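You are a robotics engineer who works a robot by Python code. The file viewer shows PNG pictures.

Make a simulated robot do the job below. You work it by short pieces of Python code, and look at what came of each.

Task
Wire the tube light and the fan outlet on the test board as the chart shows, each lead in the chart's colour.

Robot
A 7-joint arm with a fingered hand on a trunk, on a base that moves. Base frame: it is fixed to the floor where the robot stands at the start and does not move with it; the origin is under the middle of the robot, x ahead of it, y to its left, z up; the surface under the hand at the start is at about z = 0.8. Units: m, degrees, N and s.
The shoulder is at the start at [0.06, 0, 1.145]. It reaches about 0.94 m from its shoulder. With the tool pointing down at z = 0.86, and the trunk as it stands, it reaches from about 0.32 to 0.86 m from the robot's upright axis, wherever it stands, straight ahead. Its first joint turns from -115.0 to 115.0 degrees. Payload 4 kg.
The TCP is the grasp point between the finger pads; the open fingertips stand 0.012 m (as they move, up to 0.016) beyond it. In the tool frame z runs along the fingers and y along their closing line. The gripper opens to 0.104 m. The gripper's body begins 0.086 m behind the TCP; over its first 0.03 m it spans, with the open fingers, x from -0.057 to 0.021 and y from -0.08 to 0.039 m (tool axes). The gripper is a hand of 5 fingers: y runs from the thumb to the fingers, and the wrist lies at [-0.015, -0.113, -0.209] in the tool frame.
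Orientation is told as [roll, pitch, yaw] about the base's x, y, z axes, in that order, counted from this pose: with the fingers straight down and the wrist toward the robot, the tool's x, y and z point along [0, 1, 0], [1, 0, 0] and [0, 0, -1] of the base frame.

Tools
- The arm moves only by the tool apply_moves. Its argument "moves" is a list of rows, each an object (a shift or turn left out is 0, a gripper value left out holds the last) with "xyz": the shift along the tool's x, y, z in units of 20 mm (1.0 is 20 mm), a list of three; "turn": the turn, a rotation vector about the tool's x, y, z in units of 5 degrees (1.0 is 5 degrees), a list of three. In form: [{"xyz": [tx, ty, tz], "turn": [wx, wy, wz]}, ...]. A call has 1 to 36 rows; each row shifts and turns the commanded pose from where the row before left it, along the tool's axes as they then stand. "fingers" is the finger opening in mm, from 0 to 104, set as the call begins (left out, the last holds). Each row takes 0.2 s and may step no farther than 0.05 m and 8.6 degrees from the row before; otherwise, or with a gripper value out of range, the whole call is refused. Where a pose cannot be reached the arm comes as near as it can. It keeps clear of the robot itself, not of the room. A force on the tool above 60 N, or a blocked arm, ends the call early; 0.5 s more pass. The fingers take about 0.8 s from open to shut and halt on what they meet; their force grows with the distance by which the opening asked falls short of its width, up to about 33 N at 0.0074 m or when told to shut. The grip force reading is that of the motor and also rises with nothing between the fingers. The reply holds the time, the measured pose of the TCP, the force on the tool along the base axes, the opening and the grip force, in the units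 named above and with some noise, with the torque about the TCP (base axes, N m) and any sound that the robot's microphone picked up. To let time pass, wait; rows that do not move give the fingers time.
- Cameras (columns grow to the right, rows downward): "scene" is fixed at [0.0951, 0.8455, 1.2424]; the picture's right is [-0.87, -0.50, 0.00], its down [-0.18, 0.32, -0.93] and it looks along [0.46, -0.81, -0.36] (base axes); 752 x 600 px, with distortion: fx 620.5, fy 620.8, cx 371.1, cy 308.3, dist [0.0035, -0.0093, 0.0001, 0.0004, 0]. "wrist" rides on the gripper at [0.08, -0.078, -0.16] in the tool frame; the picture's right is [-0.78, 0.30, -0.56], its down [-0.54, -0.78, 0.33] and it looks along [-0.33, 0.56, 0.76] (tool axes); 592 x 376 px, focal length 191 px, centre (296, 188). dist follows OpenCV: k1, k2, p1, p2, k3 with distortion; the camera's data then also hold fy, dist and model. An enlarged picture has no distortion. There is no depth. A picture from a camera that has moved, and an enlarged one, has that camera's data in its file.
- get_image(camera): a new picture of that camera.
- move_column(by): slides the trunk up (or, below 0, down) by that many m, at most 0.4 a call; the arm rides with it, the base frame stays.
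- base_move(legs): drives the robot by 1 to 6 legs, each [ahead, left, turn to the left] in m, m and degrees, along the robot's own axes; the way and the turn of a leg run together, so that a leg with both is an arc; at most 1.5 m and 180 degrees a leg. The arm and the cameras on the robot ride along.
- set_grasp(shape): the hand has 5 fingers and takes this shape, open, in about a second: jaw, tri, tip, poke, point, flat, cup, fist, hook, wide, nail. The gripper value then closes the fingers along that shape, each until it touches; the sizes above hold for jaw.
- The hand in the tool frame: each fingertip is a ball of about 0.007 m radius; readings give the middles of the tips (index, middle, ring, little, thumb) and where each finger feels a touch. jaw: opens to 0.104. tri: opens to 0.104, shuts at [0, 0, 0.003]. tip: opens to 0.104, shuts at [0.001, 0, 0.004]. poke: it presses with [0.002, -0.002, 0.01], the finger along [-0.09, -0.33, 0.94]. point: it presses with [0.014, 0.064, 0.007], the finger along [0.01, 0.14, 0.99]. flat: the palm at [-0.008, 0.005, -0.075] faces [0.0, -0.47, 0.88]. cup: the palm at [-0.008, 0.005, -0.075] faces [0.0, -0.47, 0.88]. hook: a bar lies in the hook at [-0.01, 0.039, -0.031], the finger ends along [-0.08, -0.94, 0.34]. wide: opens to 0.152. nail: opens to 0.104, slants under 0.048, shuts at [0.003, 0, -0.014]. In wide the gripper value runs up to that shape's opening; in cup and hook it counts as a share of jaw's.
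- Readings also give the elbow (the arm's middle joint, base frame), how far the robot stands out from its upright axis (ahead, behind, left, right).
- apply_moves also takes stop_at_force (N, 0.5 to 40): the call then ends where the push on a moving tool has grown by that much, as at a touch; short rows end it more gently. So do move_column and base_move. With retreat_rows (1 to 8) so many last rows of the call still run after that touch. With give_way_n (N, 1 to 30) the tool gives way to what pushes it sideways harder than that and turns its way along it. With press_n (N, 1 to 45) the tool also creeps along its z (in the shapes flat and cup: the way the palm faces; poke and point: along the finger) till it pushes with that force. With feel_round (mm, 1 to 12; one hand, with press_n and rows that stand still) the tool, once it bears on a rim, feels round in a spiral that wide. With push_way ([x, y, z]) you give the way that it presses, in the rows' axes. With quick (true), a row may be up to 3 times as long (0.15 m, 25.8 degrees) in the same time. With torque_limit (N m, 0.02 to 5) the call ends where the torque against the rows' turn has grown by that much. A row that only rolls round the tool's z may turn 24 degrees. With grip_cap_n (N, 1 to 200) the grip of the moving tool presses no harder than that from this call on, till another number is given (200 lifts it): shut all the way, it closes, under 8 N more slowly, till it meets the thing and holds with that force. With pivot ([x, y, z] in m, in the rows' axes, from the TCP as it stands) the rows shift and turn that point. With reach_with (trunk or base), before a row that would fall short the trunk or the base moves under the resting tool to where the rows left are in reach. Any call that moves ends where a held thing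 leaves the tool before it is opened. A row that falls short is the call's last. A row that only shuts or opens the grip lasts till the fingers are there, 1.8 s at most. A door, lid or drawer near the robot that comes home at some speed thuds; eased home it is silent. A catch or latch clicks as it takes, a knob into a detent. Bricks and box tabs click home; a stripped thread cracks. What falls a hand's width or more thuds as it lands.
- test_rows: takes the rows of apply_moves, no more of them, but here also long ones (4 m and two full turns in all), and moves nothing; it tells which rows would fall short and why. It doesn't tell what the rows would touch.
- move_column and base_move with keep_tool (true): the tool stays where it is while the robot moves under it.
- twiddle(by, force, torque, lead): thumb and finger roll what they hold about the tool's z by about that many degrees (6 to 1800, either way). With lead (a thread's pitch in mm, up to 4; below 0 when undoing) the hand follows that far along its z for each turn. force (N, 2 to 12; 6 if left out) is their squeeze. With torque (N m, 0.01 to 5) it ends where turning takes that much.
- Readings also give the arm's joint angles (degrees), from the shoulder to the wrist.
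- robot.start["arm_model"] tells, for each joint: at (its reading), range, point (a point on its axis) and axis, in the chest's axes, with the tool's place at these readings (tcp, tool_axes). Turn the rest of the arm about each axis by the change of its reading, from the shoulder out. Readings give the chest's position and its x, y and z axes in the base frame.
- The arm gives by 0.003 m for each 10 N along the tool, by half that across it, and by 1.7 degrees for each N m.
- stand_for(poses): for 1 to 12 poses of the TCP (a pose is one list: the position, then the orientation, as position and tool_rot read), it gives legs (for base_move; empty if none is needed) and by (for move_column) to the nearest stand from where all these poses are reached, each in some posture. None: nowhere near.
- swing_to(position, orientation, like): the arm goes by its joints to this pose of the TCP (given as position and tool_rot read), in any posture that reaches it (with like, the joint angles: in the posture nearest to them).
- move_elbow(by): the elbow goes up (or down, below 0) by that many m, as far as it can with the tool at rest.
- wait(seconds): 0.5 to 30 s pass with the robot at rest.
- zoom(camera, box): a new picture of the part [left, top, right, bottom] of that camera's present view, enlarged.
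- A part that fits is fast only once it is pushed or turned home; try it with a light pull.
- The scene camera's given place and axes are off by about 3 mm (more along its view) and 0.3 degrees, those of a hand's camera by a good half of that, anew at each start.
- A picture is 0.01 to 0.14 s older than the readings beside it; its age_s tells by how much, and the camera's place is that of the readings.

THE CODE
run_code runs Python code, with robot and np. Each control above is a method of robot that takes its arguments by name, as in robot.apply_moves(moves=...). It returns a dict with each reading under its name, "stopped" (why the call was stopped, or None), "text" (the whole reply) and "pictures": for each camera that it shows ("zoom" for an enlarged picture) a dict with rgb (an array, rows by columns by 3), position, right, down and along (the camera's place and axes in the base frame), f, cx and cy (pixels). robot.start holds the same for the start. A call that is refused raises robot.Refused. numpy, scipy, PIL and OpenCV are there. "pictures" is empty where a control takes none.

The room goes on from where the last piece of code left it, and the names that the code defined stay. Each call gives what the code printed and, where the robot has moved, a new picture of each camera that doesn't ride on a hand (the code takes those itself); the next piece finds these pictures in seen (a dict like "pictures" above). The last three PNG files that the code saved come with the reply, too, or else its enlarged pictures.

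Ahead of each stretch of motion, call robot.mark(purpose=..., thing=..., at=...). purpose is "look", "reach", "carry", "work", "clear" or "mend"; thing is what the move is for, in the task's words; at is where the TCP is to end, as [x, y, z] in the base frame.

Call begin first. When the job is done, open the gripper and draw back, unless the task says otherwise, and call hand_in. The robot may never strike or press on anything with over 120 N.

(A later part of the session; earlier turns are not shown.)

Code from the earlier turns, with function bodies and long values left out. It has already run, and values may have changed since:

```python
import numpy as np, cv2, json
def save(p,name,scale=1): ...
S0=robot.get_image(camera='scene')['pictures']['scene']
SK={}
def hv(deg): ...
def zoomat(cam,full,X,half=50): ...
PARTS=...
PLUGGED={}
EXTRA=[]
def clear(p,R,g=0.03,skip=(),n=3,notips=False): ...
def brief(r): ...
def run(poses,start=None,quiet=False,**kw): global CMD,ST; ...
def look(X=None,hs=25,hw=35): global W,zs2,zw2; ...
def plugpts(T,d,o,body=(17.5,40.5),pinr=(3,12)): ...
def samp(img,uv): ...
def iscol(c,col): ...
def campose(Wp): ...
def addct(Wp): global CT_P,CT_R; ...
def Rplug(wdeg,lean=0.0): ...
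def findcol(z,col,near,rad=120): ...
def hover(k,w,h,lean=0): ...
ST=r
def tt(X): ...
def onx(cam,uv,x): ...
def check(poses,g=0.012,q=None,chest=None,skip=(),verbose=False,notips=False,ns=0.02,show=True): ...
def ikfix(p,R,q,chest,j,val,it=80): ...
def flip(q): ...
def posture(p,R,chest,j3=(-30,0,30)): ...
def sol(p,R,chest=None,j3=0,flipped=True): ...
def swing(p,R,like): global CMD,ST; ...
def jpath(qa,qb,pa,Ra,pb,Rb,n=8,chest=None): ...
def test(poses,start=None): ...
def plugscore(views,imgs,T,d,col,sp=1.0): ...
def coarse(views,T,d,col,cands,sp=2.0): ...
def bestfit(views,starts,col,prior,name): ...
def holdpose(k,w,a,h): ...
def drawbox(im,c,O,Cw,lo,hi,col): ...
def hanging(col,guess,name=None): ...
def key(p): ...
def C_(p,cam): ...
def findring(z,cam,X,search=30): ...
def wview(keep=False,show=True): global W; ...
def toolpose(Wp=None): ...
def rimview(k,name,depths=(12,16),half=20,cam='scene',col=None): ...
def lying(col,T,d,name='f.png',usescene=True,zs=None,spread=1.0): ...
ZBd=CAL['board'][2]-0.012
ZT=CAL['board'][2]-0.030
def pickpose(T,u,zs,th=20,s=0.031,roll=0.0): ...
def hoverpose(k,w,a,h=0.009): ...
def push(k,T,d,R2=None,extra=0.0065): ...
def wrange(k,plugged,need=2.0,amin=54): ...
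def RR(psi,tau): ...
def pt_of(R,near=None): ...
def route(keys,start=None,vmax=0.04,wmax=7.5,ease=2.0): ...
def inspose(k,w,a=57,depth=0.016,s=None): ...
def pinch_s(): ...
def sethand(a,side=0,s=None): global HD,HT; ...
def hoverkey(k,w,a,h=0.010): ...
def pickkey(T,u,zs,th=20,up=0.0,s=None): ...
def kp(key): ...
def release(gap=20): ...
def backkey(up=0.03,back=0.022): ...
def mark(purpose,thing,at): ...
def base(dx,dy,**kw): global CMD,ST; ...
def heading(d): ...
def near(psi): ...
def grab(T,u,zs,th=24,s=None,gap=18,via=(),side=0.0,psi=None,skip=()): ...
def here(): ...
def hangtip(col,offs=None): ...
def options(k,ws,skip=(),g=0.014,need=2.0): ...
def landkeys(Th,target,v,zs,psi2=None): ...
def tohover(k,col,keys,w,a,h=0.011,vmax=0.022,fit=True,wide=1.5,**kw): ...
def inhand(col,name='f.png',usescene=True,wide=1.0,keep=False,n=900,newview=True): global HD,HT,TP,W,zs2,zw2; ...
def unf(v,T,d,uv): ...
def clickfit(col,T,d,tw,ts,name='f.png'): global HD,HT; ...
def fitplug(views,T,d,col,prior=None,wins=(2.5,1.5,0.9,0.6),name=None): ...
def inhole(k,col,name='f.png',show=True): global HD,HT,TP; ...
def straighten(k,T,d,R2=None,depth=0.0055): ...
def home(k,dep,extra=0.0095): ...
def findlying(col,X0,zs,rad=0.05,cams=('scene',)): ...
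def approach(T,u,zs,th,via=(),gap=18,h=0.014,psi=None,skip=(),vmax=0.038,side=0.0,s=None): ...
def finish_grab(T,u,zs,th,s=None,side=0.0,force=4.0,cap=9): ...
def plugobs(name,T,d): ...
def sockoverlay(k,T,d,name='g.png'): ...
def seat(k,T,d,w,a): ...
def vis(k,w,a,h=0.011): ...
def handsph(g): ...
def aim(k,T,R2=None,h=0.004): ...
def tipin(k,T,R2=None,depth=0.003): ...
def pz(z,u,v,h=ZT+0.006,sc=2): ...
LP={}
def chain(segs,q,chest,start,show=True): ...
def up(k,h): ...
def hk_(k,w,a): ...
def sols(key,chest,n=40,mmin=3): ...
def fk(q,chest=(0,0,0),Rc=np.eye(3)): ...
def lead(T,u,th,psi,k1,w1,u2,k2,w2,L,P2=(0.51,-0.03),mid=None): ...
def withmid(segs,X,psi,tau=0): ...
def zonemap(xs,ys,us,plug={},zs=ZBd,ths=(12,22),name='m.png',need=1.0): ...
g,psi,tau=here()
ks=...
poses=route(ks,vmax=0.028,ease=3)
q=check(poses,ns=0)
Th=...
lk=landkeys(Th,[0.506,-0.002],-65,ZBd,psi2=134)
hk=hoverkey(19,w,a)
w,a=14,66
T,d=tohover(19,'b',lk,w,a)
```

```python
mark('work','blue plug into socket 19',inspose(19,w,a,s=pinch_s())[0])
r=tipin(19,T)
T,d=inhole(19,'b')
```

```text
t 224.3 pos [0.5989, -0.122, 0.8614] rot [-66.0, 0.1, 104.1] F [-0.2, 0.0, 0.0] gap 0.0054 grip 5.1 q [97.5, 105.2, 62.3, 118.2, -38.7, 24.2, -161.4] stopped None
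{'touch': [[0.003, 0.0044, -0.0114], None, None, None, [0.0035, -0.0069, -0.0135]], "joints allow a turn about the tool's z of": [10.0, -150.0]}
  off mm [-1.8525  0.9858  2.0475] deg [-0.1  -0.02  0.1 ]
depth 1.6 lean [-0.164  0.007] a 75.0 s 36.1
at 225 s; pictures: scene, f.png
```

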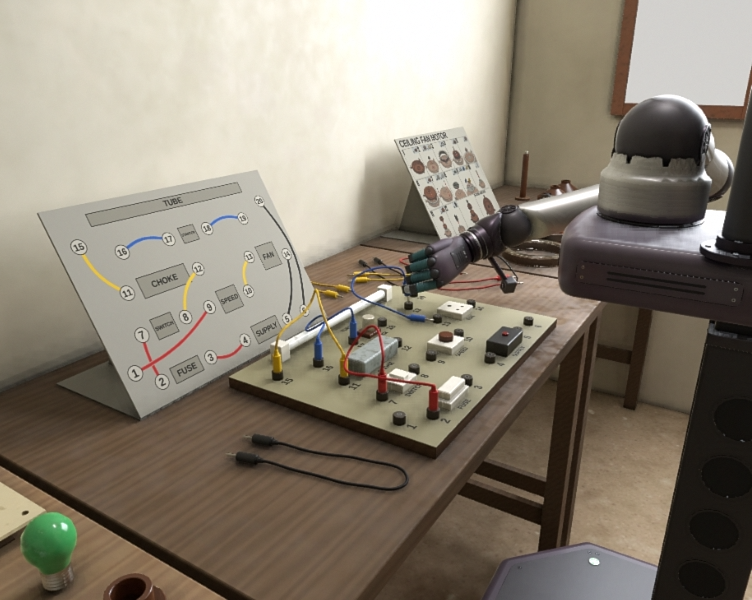

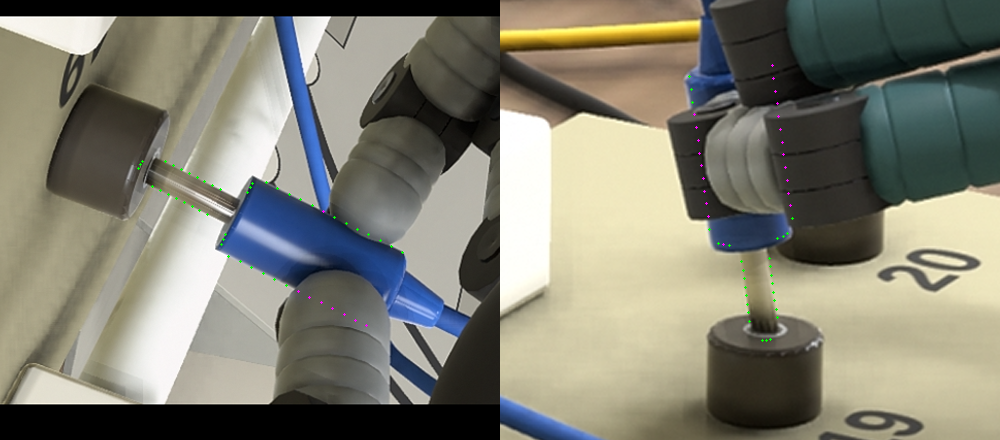

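```python
ok=seat(19,T,d,w,a)
if ok: PLUGGED[19]='b'
save(zoomat('scene',S0,[0.58,-0.06,0.85],half=60),'a.png')
T1,d1=findlying('b',[0.545,-0.07],ZBd,0.04);T1,d1=lying('b',T1,d1,usescene='only',zs=ZBd)
```

```text
t 227.5 pos [0.5927, -0.1218, 0.8434] rot [-66.1, 0.1, 104.1] F [2.0, -1.6, 8.1] gap 0.0045 grip 28.2 q [98.9, 107.4, 60.1, 117.3, -39.9, 24.7, -163.6] stopped None
{'touch': [[0.0006, 0.0042, -0.0087], None, None, None, [0.0008, -0.007, -0.01]], "joints allow a turn about the tool's z of": [10.0, -150.0], 'heard': 'snap'}
SNAP clear [(17.2, 'board', 'cam')]
found [ 0.5425 -0.077   0.8242] 188 12.0
scores [np.float64(19.3), np.float64(19.2), np.float64(19.2), np.float64(19.3), np.float64(19.2)]
tip [ 0.5125 -0.0816  0.8243] u 188.8 slope 0.2 at30 [ 0.5421 -0.077   0.8241]
at 228 s; pictures: scene, a.png, f.png
```

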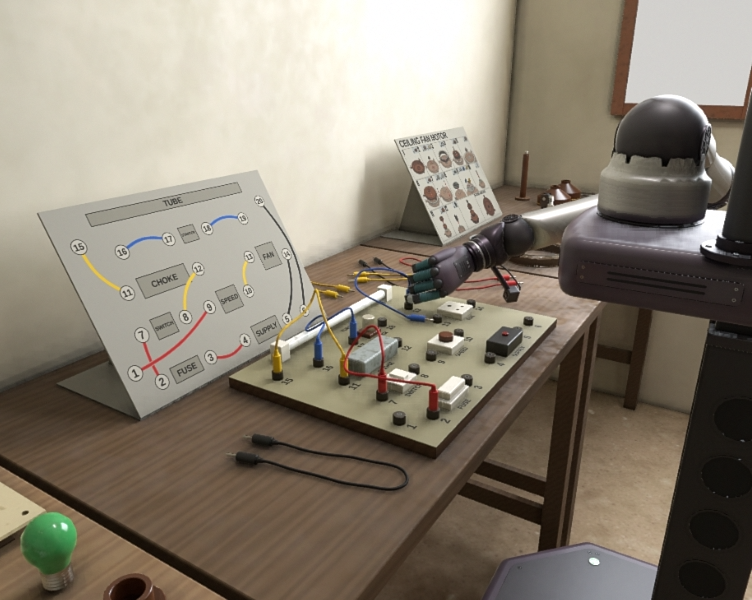

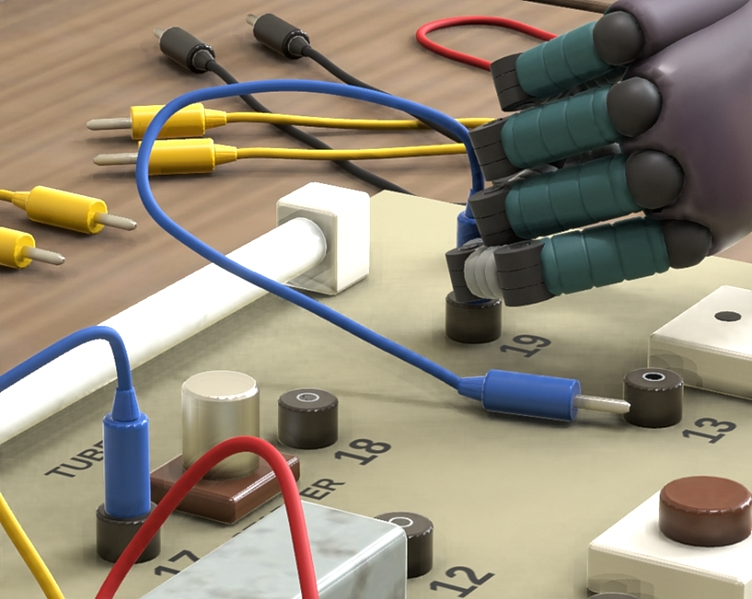

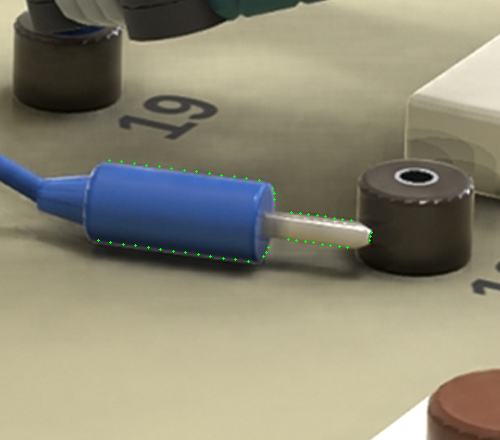

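```python
def pickopts(T,d,zs,ths=(5,12,18,25,30),dus=(0,),ss=(0.032,),g=0.018,sides=(0,),skip=()):
    u=heading(d);G=np.r_[T[:2],0]
    for s in ss:
      for du in dus:
        for sd in sides:
          for th in ths:
            Tt=T-s*hv(u)+s*hv(u+du);k=pickkey(Tt,u+du,zs,th,s=s);k=(k[0]+sd*hv(k[1]),k[1],k[2])
            print('s',s,'du',du,'side',sd,'th',th,clear(*kp(k),g,n=3,skip=(('board',) if zs==ZBd else('table',))+tuple(skip)))
pickopts(T1,d1,ZBd)
print(wrange(18,list(PLUGGED)))
```

```text
s 0.032 du 0 side 0 th 5 [(13.1, 's18', 'rpip'), (14.7, 'P19', 'tmcp'), (16.5, 'table', 'ttip')]
s 0.032 du 0 side 0 th 12 [(8.6, 's18', 'rpip'), (10.2, 'P19', 'tmcp'), (16.4, 'table', 'ttip')]
s 0.032 du 0 side 0 th 18 [(4.8, 's18', 'rpip'), (6.6, 'P19', 'tmcp'), (16.4, 'table', 'ttip')]
s 0.032 du 0 side 0 th 25 [(0.6, 's18', 'lpip'), (3.1, 'P19', 'tmcp'), (16.4, 'table', 'ttip')]
s 0.032 du 0 side 0 th 30 [(-1.2, 's18', 'rpip'), (1.0, 'P19', 'tmcp'), (16.3, 'table', 'ttip')]
-90:54 30:58 40:62 50:62 60:54 70:54 80:54 90:54 100:54 110:54 120:58
at 228 s; pictures: none, as the robot has not moved
```

```python
mark('clear','blue plug in socket 19',kp(backkey(0.015,0.032))[0]);release(18)
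bk=backkey(0.015,0.032);u=heading(d1)
mark('reach','second blue lead, free plug',kp(pickkey(T1,u,ZBd,15,s=0.032))[0])
r=approach(T1,u,ZBd,15,via=[bk,(np.array([0.545,-0.105,0.893]),102,-35)],s=0.032,skip=())
wview();T1,d1=lying('b',T1,d1,usescene=False,zs=ZBd);save(zoomat('scene',S0,[0.58,-0.06,0.85],half=60),'a.png')
```

```text
rows 15 ik err 0.0000 margin 8 q end [ 42.  68.  43.  98. -14.  51. -95.] clear (5.4, 'P19', 'ttip', 0) arm 0.088
every row is in reach
t 232.4 pos [0.5427, -0.0765, 0.8256] rot [15.1, 0.3, 99.1] F [0.8, 0.3, -0.2] gap 0.0176 grip 0.2 q [43.1, 68.2, 44.2, 99.0, -14.7, 51.4, -94.0] stopped None
{"joints allow a turn about the tool's z of": [120.0, -130.0]}
  off mm [-0.3885 -0.1868  0.1262] deg [-0.31  0.05  0.26]
rings [1, 3, 4, 5, 6, 8, 9, 10, 12, 13, 14] corr [-0.01  0.25 -1.52  0.76 -0.2  -1.01] max res 0.4
scores [np.float64(35.1), np.float64(35.1), np.float64(35.1), np.float64(35.1), np.float64(35.1)]
tip [ 0.5127 -0.0825  0.8242] u 190.8 slope 0.1 at30 [ 0.5422 -0.0769  0.8242]
at 232 s; pictures: scene, f.png, a.png
```

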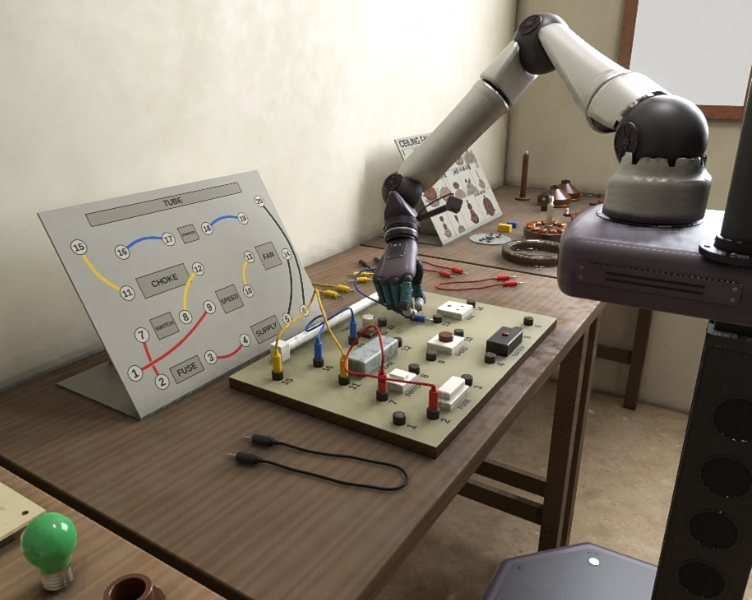

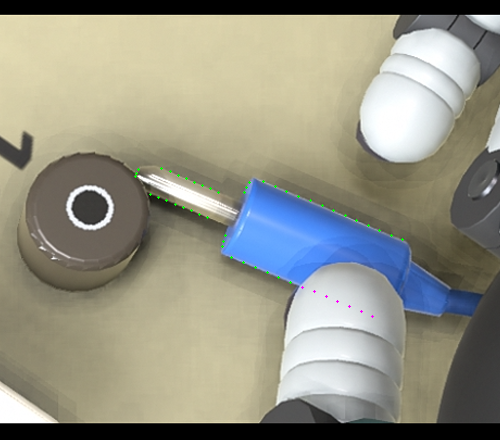

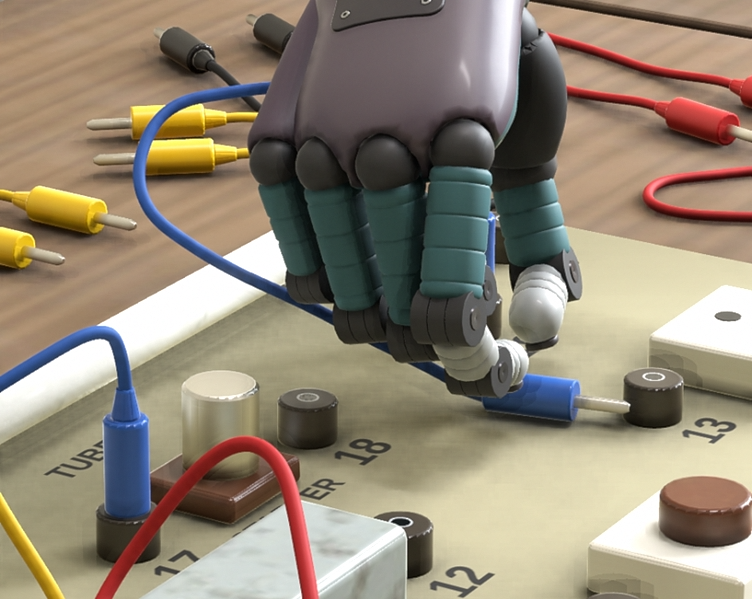

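```python
ok=finish_grab(T1,heading(d1),ZBd,15,s=0.0335);print(ok)
look(hs=35,hw=60)
options(18,[25,30,35,40,45,50]);print([vis(18,w,62) for w in(30,40,50)])
```

```text
pads over surface 7.7 mm None [[-0.0025, 0.0139, -0.0074], None, None, None, None]
gap 0.0061 grip 8.9 F [-0.1, 1.2, 0.8] touch [[0.0021, 0.0048, -0.0134], None, None, None, [0.0024, -0.0073, -0.0142]]
True
18 w 25 final a 63 (2.2, 's14', 'cam') tip-in a 67 (3.1, 'starter', 'idip')
18 w 30 final a 61 (2.5, 's14', 'cam') tip-in a 65 (4.0, 'starter', 'idip')
18 w 35 final a 59 (4.1, 's14', 'cam') tip-in a 64 (5.5, 's14', 'cam')
18 w 40 final a 63 (3.8, 'board', 'cam') tip-in a 68 (5.3, 'board', 'cam')
18 w 45 final a 63 (3.8, 'board', 'cam') tip-in a 68 (5.3, 'board', 'cam')
18 w 50 final a 61 (2.7, 'P19', 'palm3') tip-in a 68 (5.8, 'board', 'cam')
[(np.float64(8.1), 'idip'), (np.float64(7.5), 'idip'), (np.float64(9.0), 'idip')]
at 236 s; pictures: scene, z1.png, z2.png
```

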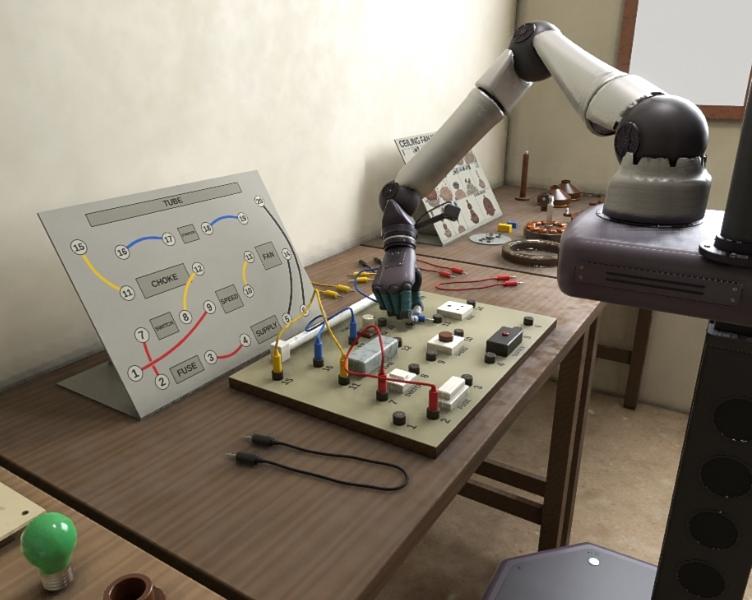

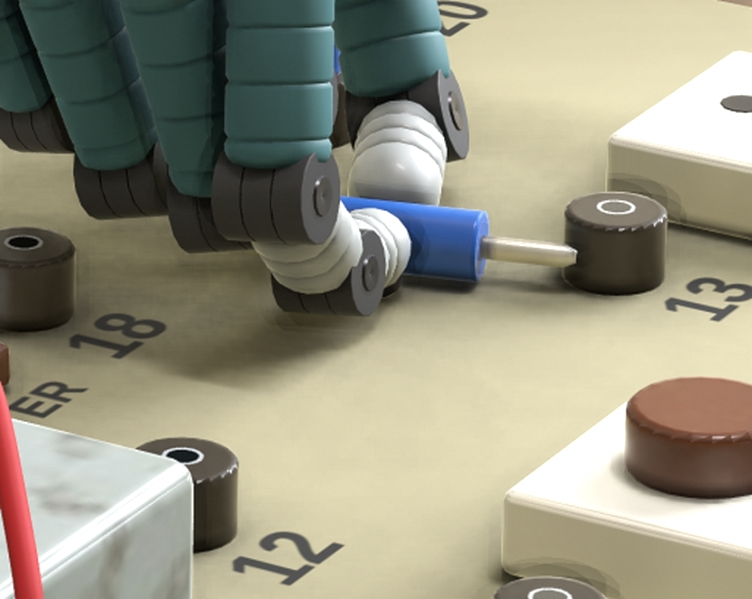

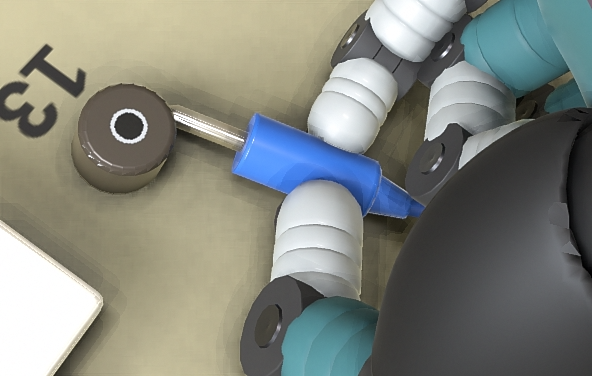

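```python
g,psi,tau=here();w,a=42,62;sethand(76,0,0.0345)
hk=hoverkey(18,w,65);mark('carry','blue plug for socket 18',kp(hk)[0])
T,d=tohover(18,'b',[(g+[0,0,.03],psi,tau),(np.array([0.565,-0.052,0.897]),117,-25)],w,65,grip_cap_n=11)
```

```text
rows 16 ik err 0.0002 margin 6 q end [  77.  103.   68.  110.  -33.   41. -166.] clear (3.9, 'board', 'ttip', 0) arm 0.086
every row is in reach
t 239.6 pos [0.5995, -0.0185, 0.8726] rot [-65.1, -0.1, 132.0] F [0.2, 0.0, -0.1] gap 0.0052 grip 11.1 q [78.3, 106.8, 70.8, 109.8, -39.3, 44.1, -160.6] stopped None
{'touch': [[0.0038, 0.0045, -0.0121], None, None, None, [0.0042, -0.0071, -0.0139]], "joints allow a turn about the tool's z of": [20.0, -140.0]}
  off mm [0.2162 0.326  1.0436] deg [ 0.14 -0.01 -0.  ]
rings [10, 12, 13] corr [ 0.27  2.27  0.95 -0.42  0.26 -0.14] max res 0.4
scores [np.float64(41.8), np.float64(42.0), np.float64(41.9), np.float64(42.0), np.float64(41.9)]
a 76.2 side -2.5 s 35.1 axis off pinch [ 0.5  0.5 -1.9]
tip-socket [ 0.0354 -1.8648 12.126 ] [-0.1137 -0.1615 -0.9803]
at 240 s; pictures: scene, f.png
```

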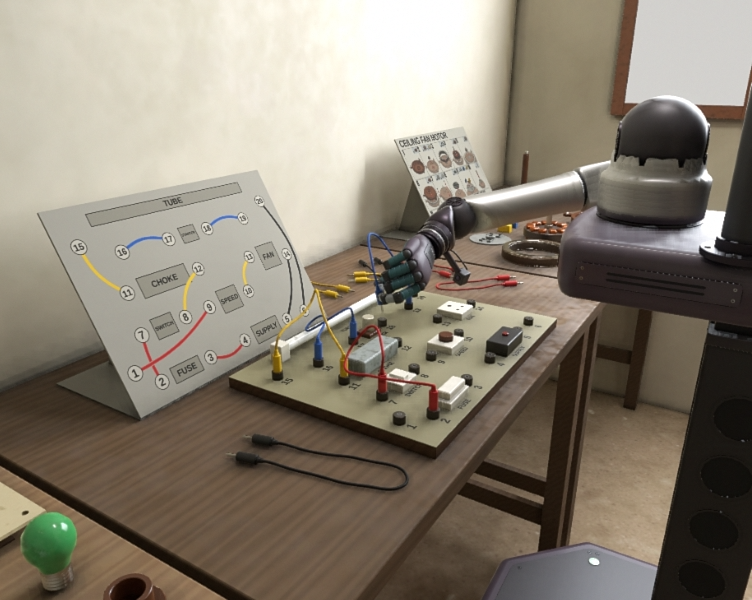

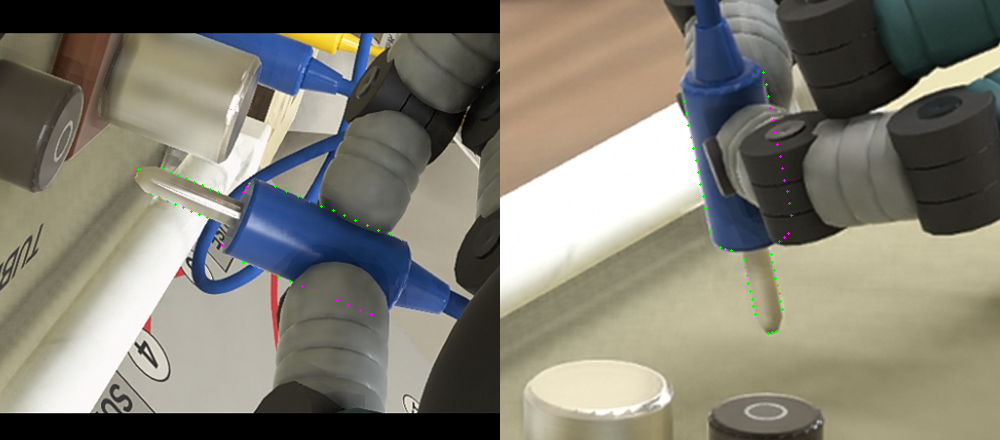

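```python
mark('work','blue plug into socket 18',inspose(18,w,a,s=pinch_s())[0])
r=tipin(18,T,depth=0.0035)
T,d=inhole(18,'b')
for a_ in(60,62,64): print(a_,clear(*inspose(18,w,a_,depth=0.021,s=pinch_s()),0.014,skip=('s18',)))
```

```text
t 241.1 pos [0.5992, -0.0165, 0.8579] rot [-65.0, -0.1, 132.0] F [-0.2, 0.4, -0.1] gap 0.0052 grip 11.3 q [78.9, 110.5, 71.0, 108.7, -43.5, 45.4, -159.2] stopped None
{'touch': [[0.0043, 0.0034, -0.0117], None, None, None, [0.0043, -0.0072, -0.0142]], "joints allow a turn about the tool's z of": [0.0, -130.0]}
  off mm [-0.3179  0.3008  0.8053] deg [ 0.07  0.07 -0.  ]
depth 1.4 lean [-0.129 -0.186] a 77.7 s 34.1
60 [(12.4, 'P19', 'palm3'), (12.4, 's14', 'cam'), (14.6, 'board', 'cam')]
62 [(8.5, 'board', 'cam'), (11.0, 'P19', 'palm3'), (11.1, 's14', 'cam')]
64 [(2.3, 'board', 'cam'), (9.8, 'P19', 'palm3'), (11.3, 's14', 'cam')]
at 241 s; pictures: scene, f.png
```

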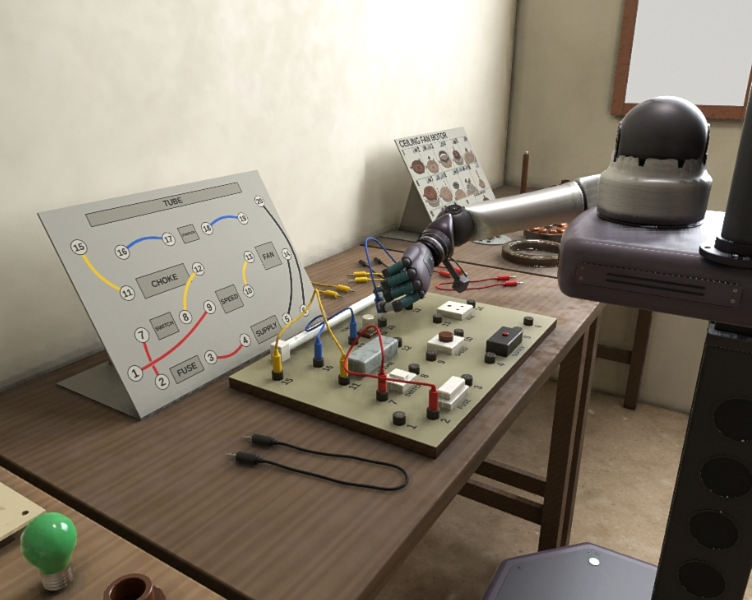

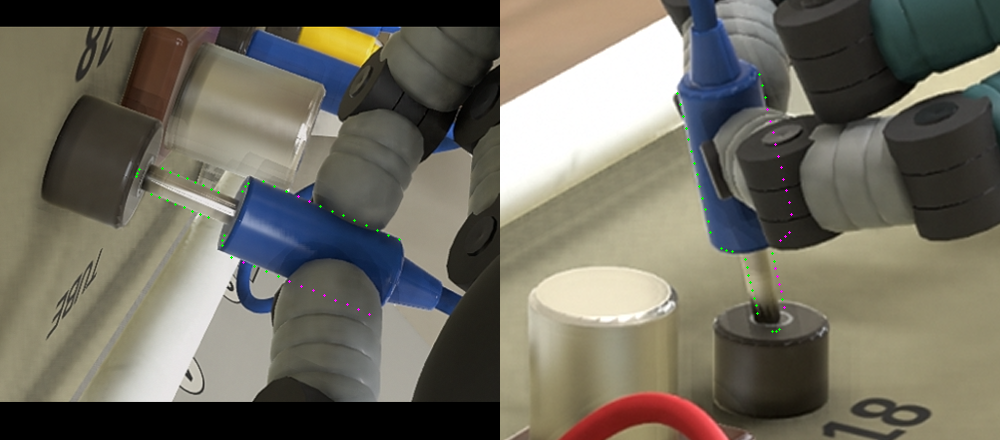

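```python
ok=seat(18,T,d,w,a)
if ok: PLUGGED[18]='b'
look(SK[18]+[0,0,0.02],hs=50,hw=60)
```

```text
t 243.9 pos [0.5951, -0.0222, 0.843] rot [-62.2, -0.2, 131.9] F [0.2, -0.7, 10.8] gap 0.0042 grip 27.9 q [78.4, 109.5, 69.3, 107.8, -43.9, 45.4, -158.3] stopped None
{'touch': [[0.003, 0.0036, -0.0102], None, None, None, [0.0037, -0.0066, -0.0108]], "joints allow a turn about the tool's z of": [10.0, -130.0], 'heard': 'snap'}
SNAP clear [(11.2, 'board', 'cam')]
at 244 s; pictures: scene, z1.png, z2.png
```

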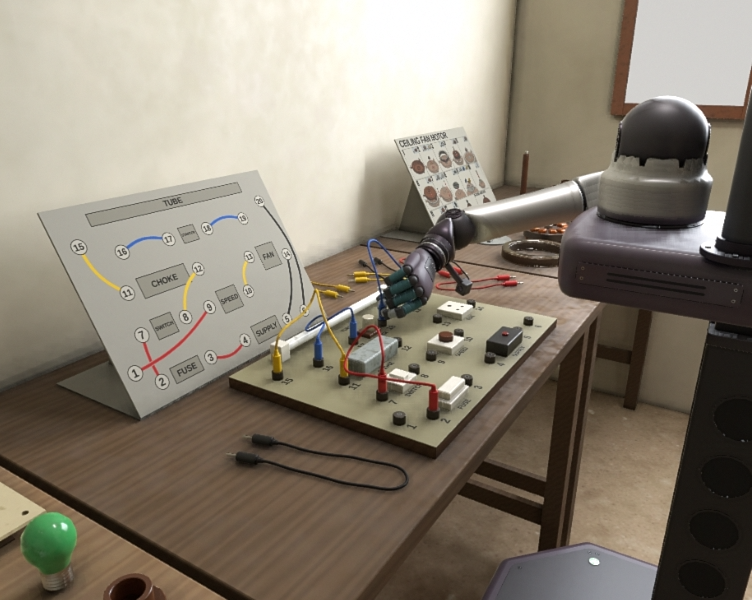

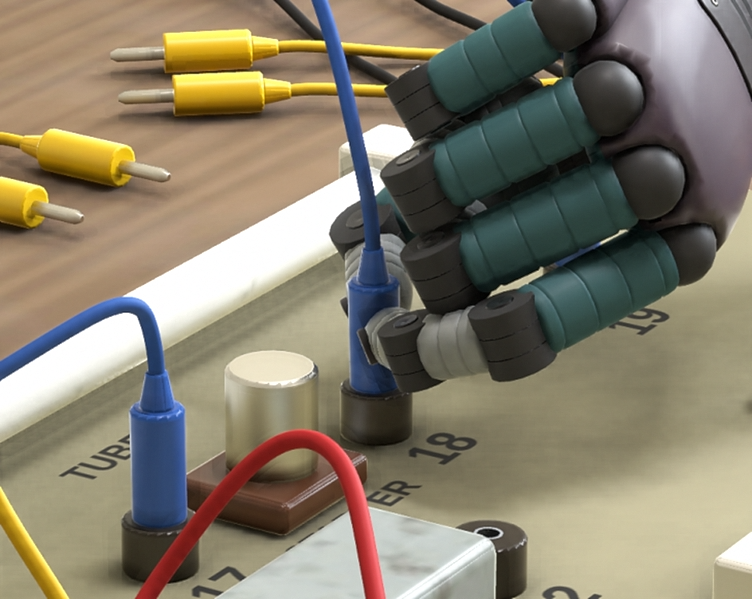

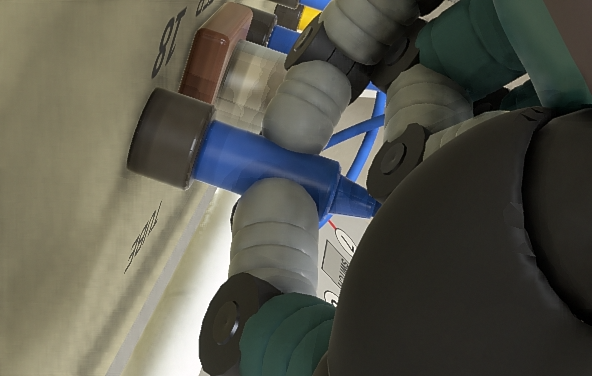

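```python
print(PARTS);print({k:SK[k].round(3) for k in(11,15,16,17)})
def polyl(pts,n=6): 
    pts=np.array(pts,float);return np.vstack([np.linspace(pts[i],pts[i+1],n) for i in range(len(pts)-1)])
EXTRA.append(('barch',polyl([[0.588,-0.031,0.87],[0.598,-0.03,0.93],[0.605,-0.06,0.955],[0.60,-0.10,0.92],[0.584,-0.126,0.87]]),0.004))
zonemap(np.arange(0.34,0.57,0.005),np.arange(-0.12,0.16,0.005),list(range(150,250,10))+[270,300],{12:'y'},ths=(0,10,20,30))
print(12,wrange(12,list(PLUGGED)));print(8,wrange(8,list(PLUGGED)+[12]))
```

```text
{'board': (55, -30, 170, 240, -0.012), 'switch': (0, 100, 18, 20, 0.005), 'fuse': (-80, 97.5, 14, 28, 0.011), 'speed': (0, -50, 22, 22, 0), 'knob': (0, -50, 11, 11, 0.009), 'choke': (70, 60, 19, 50, 0.011), 'supply': (-80, -100, 17, 36, 0.017), 'fan': (50, -190, 25, 22, 0), 'starterb': (135, -30, 14, 14, -0.004), 'starter': (135, -30, 9, 9, 0.019), 'tube': (197, -30, 10, 168, 0.015)}
{11: array([0.531, 0.182, 0.83 ]), 15: array([0.623, 0.218, 0.83 ]), 16: array([0.595, 0.154, 0.83 ]), 17: array([0.591, 0.059, 0.83 ])}
u 150 area cm2 58 best (0.430,-0.110) tol 15 mm
u 160 area cm2 57 best (0.415,0.065) tol 15 mm
u 170 area cm2 62 best (0.410,0.065) tol 16 mm
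u 180 area cm2 62 best (0.410,0.070) tol 16 mm
u 190 area cm2 58 best (0.430,-0.105) tol 18 mm
u 200 area cm2 51 best (0.430,-0.105) tol 20 mm
u 210 area cm2 34 best (0.430,-0.110) tol 11 mm
u 220 area cm2 26 best (0.380,0.050) tol 14 mm
u 230 area cm2 25 best (0.375,0.055) tol 18 mm
u 240 area cm2 30 best (0.365,0.055) tol 18 mm
u 270 area cm2 43 best (0.350,0.045) tol 15 mm
u 300 area cm2 71 best (0.520,-0.035) tol 21 mm
12 -80:62 -70:54 50:58 60:58 70:62
8 -130:58 -100:54 -90:54 40:54 50:62 60:62 70:62 80:58 120:58
at 244 s; pictures: m.png
```

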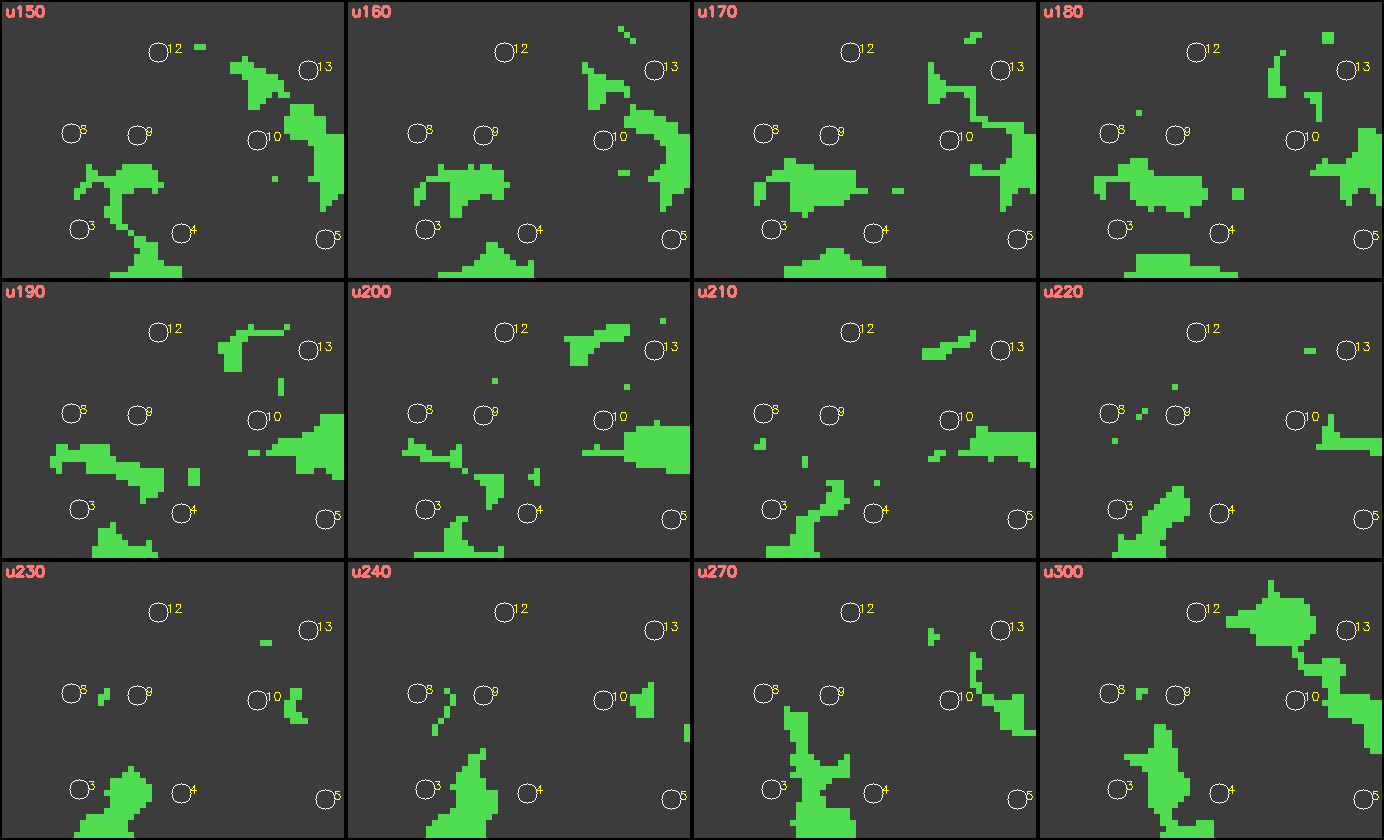

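```python
z=zoomat('scene',S0,[0.79,-0.17,0.806],half=45);save(z,'a.png')
res={}
for nm,X in[('yR1f',[0.77,-0.19]),('yR1n',[0.77,-0.15])]:
    Tq,dq=findlying('y',X,ZT,0.018);res[nm]=lying('y',Tq,dq,usescene='only',zs=ZT,name=nm+'.png')
```

```text
found [ 0.767  -0.187   0.8062] 176 12.0
scores [np.float64(35.1), np.float64(35.1), np.float64(35.1), np.float64(35.0), np.float64(35.1)]
tip [ 0.7392 -0.184   0.8064] u 175.1 slope 0.2 at30 [ 0.7691 -0.1866  0.8063]
found [ 0.77   -0.147   0.8062] 176 12.0
scores [np.float64(30.1), np.float64(30.1), np.float64(30.1), np.float64(30.1), np.float64(30.2)]
tip [ 0.742  -0.144   0.8064] u 175.1 slope 0.3 at30 [ 0.7719 -0.1465  0.8063]
at 244 s; pictures: a.png, yR1f.png, yR1n.png
```

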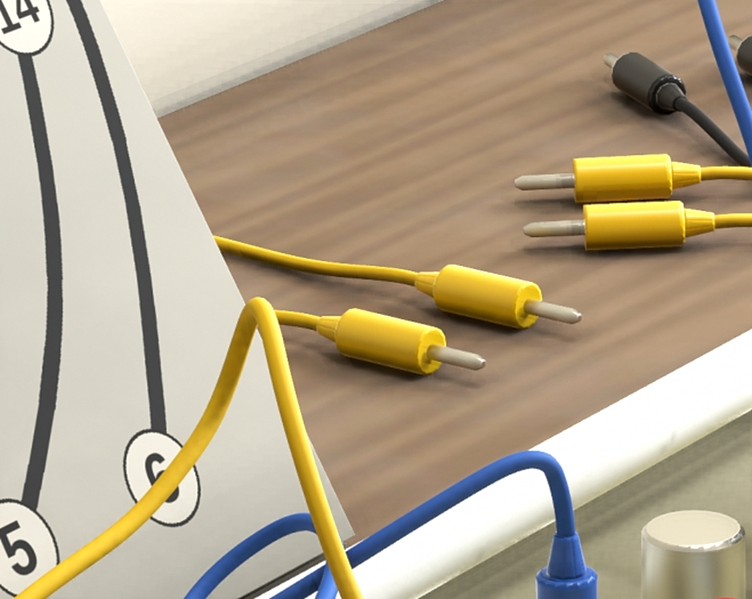

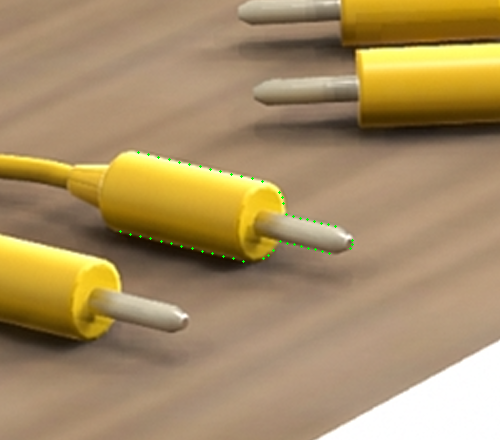

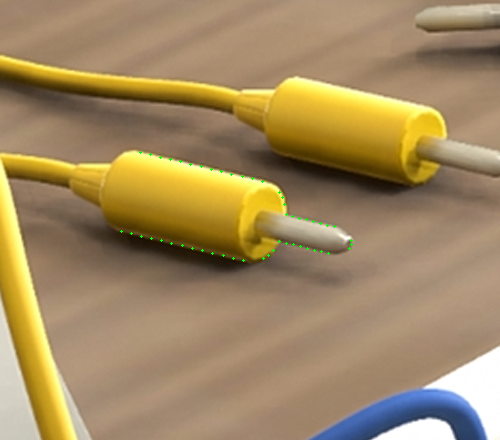

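```python
T1,d1=res['yR1f'];u=heading(d1);plugobs('yR1n',*res['yR1n']);LP.update(res)
pickopts(T1,d1,ZT,ths=(8,12,16),ss=(0.033,))
g,psi,tau=here();bk=backkey(0.008,0.035)
via=[bk,(g+[-0.055,-0.04,0.04],psi-4,-55),(np.array([0.53,-0.11,0.95]),115,-35),(np.array([0.59,-0.185,0.975]),102,-15),(np.array([0.71,-0.195,0.93]),90,5)]
k=pickkey(T1,u,ZT,12,s=0.033)
poses=route(via+[up(k,0.044),up(k,0.014)],vmax=0.038);check(poses,0.018,ns=0,verbose=True,skip=('P18',));test(poses)
```

```text
s 0.033 du 0 side 0 th 8 [(-8.4, 'yR1n', 'idip'), (7.2, 'yR2n', 'tip'), (45.1, 'yR2f', 'tip')]
s 0.033 du 0 side 0 th 12 [(-8.4, 'yR1n', 'idip'), (7.1, 'yR2n', 'tip'), (44.9, 'yR2f', 'tip')]
s 0.033 du 0 side 0 th 16 [(-8.3, 'yR1n', 'idip'), (7.0, 'yR2n', 'tip'), (44.8, 'yR2f', 'tip')]
0 [ 0.5863 -0.0316  0.8387] [  80.  109.   68.  108.  -44.   46. -159.] 0.0 (7.8, 'board', 'cam')
1 [ 0.5629 -0.0496  0.8495] [  85.  107.   68.  112.  -44.   48. -159.] 0.0 (17.1, 'P19', 'tprox')
2 [ 0.5418 -0.0612  0.8729] [  88.   99.   68.  119.  -44.   44. -150.] 0.0 (22.2, 'P19', 'tip')
3 [ 0.5387 -0.0742  0.8967] [  87.   91.   71.  122.  -42.   42. -141.] 0.0 (32.7, 'barch', 'tip')
4 [ 0.537  -0.0859  0.9187] [  87.   84.   74.  124.  -39.   41. -132.] 0.0 (46.9, 'barch', 'tip')
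5 [ 0.536  -0.0989  0.9362] [  87.   77.   76.  124.  -36.   42. -124.] 0.0 (60.1, 'barch', 'ttip')
6 [ 0.5378 -0.1171  0.9474] [  86.   72.   78.  123.  -33.   44. -119.] 0.0 (70.1, 'barch', 'ttip')
7 [ 0.552  -0.1448  0.9568] [  85.   69.   78.  117.  -30.   49. -114.] 0.0 (71.0, 'barch', 'idip')
8 [ 0.5741 -0.1714  0.9634] [  81.   67.   76.  110.  -28.   55. -110.] 0.0 (68.6, 'barch', 'idip')
9 [ 0.5984 -0.1842  0.9648] [  75.   65.   73.  102.  -26.   59. -105.] 0.0 (67.1, 'barch', 'idip')
10 [ 0.6288 -0.1888  0.9577] [  67.   66.   69.   93.  -25.   62. -100.] 0.0 (66.1, 'barch', 'idip')
11 [ 0.6626 -0.1918  0.9449] [ 59.  68.  65.  83. -24.  67. -96.] 0.0 (77.7, 'barch', 'idip')
12 [ 0.695  -0.1935  0.9288] [ 52.  72.  62.  72. -24.  72. -93.] 0.0 (96.5, 'tube', 'idip')
13 [ 0.7249 -0.1931  0.9083] [ 45.  77.  60.  61. -23.  76. -91.] 0.0 (94.5, 'chart', 'ipip')
14 [ 0.7508 -0.19    0.8832] [ 39.  82.  58.  49. -23.  80. -90.] 0.0001 (77.7, 'yR1n', 'idip')
15 [ 0.7694 -0.1868  0.8525] [ 34.  87.  57.  39. -23.  83. -91.] 0.0001 (46.4, 'yR1n', 'idip')
16 [ 0.772  -0.1863  0.821 ] [ 32.  91.  56.  34. -24.  83. -92.] 0.0 (15.3, 'yR1n', 'idip')
17 [ 0.772  -0.1863  0.8074] [ 32.  93.  56.  33. -24.  82. -93.] 0.0 (2.3, 'yR1n', 'idip')
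rows 18 ik err 0.0001 margin 13 q end [ 32.  93.  56.  33. -24.  82. -93.] clear (2.3, 'yR1n', 'idip', 17) arm 0.054
every row is in reach
at 244 s; pictures: scene
```

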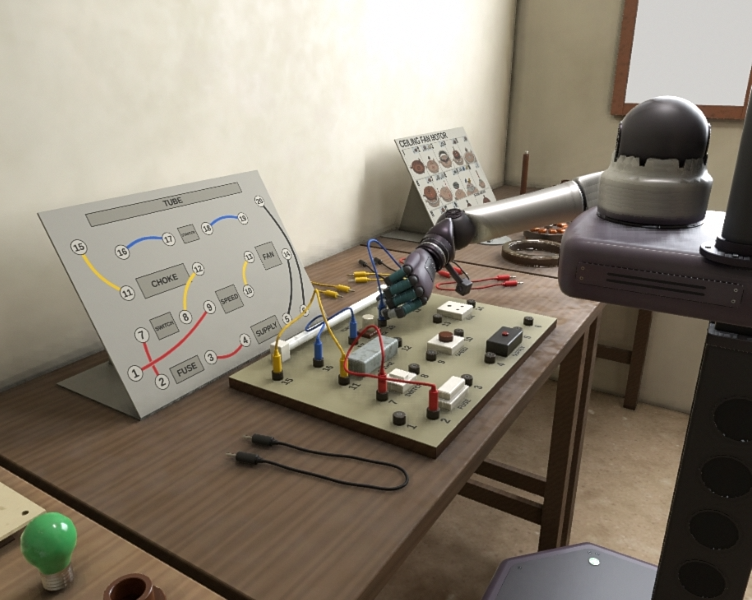

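```python
mark('clear','blue lead 18-19',kp(bk)[0]);release(18)
via=[backkey(0.008,0.035),(g+[-0.052,-0.04,0.04],psi-4,-55),(np.array([0.54,-0.115,0.935]),115,-35),(np.array([0.60,-0.18,0.955]),102,-15),(np.array([0.71,-0.193,0.915]),90,5)]
mark('reach','yellow lead for 12-8',kp(k)[0])
r=approach(T1,u,ZT,13,via=via,side=-0.0015,s=0.033,h=0.016,skip=('P18',))
wview();T1,d1=lying('y',T1,d1,usescene=True,zs=ZT,spread=1.5)
```

```text
rows 17 ik err 0.0002 margin 14 q end [ 31.  93.  56.  31. -24.  84. -93.] clear (4.7, 'yR1n', 'idip', 16) arm 0.051
every row is in reach
t 249.3 pos [0.773, -0.1866, 0.8099] rot [13.0, 0.0, 85.1] F [-0.4, -0.5, -0.4] gap 0.019 grip 0.0 q [31.3, 92.6, 55.8, 31.9, -23.8, 83.9, -93.1] stopped None
{"joints allow a turn about the tool's z of": [210.0, -10.0]}
  off mm [1.4135 1.1835 0.4496] deg [-0.   -0.    0.04]
rings [13, 20] corr [ 0.28 -1.02 -0.17  0.48 -0.05  0.39] max res 0.1
scores [np.float64(56.3), np.float64(56.3), np.float64(56.3), np.float64(56.3), np.float64(56.3)]
tip [ 0.7399 -0.1855  0.8058] u 175.7 slope 0.1 at30 [ 0.7698 -0.1877  0.8058]
at 249 s; pictures: scene, f.png
```

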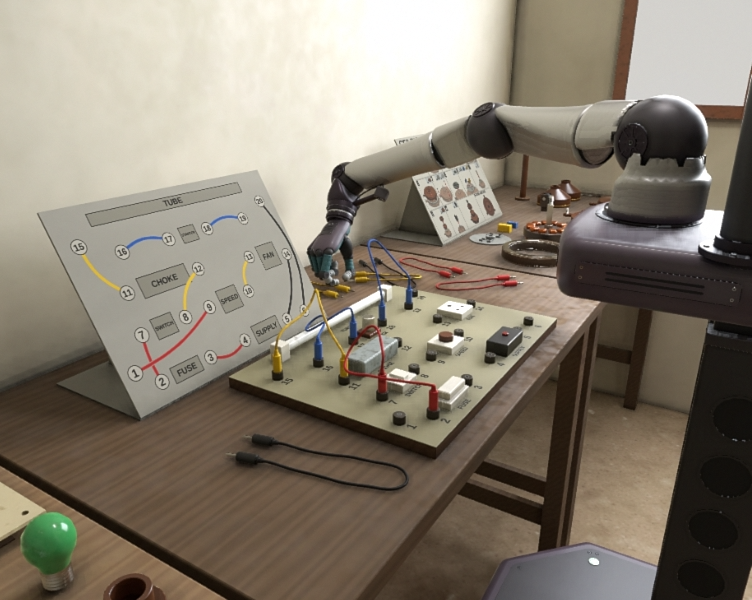

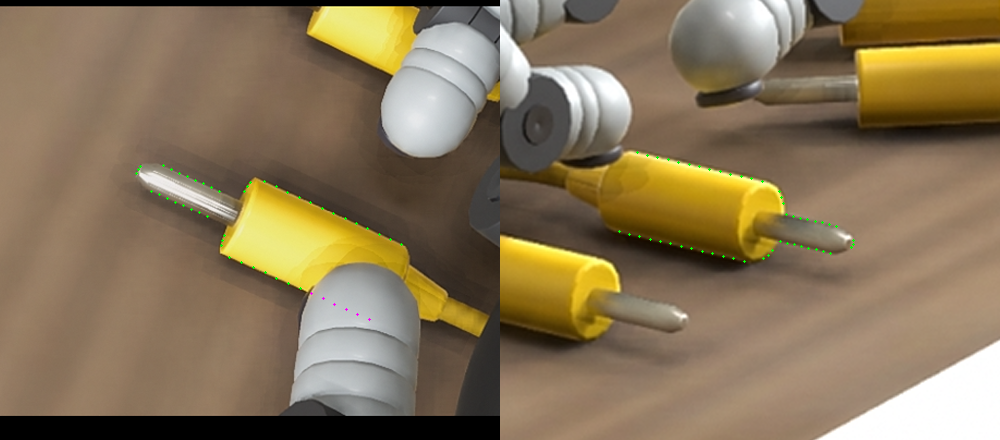

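```python
ok=finish_grab(T1,heading(d1),ZT,13,s=0.032,side=-0.002,force=5);print(ok)
look(hs=35,hw=70)
save(zoomat('scene',S0,[0.59,-0.07,0.88],half=70),'a.png')
```

```text
pads over surface 7.5 mm None [[0.0001, 0.0147, -0.0073], None, None, None, None]
gap 0.0063 grip 9.2 F [1.0, 0.2, 0.2] touch [[0.0027, 0.0055, -0.0127], None, None, None, [0.0019, -0.0076, -0.0142]]
True
at 253 s; pictures: scene, z1.png, z2.png, a.png
```

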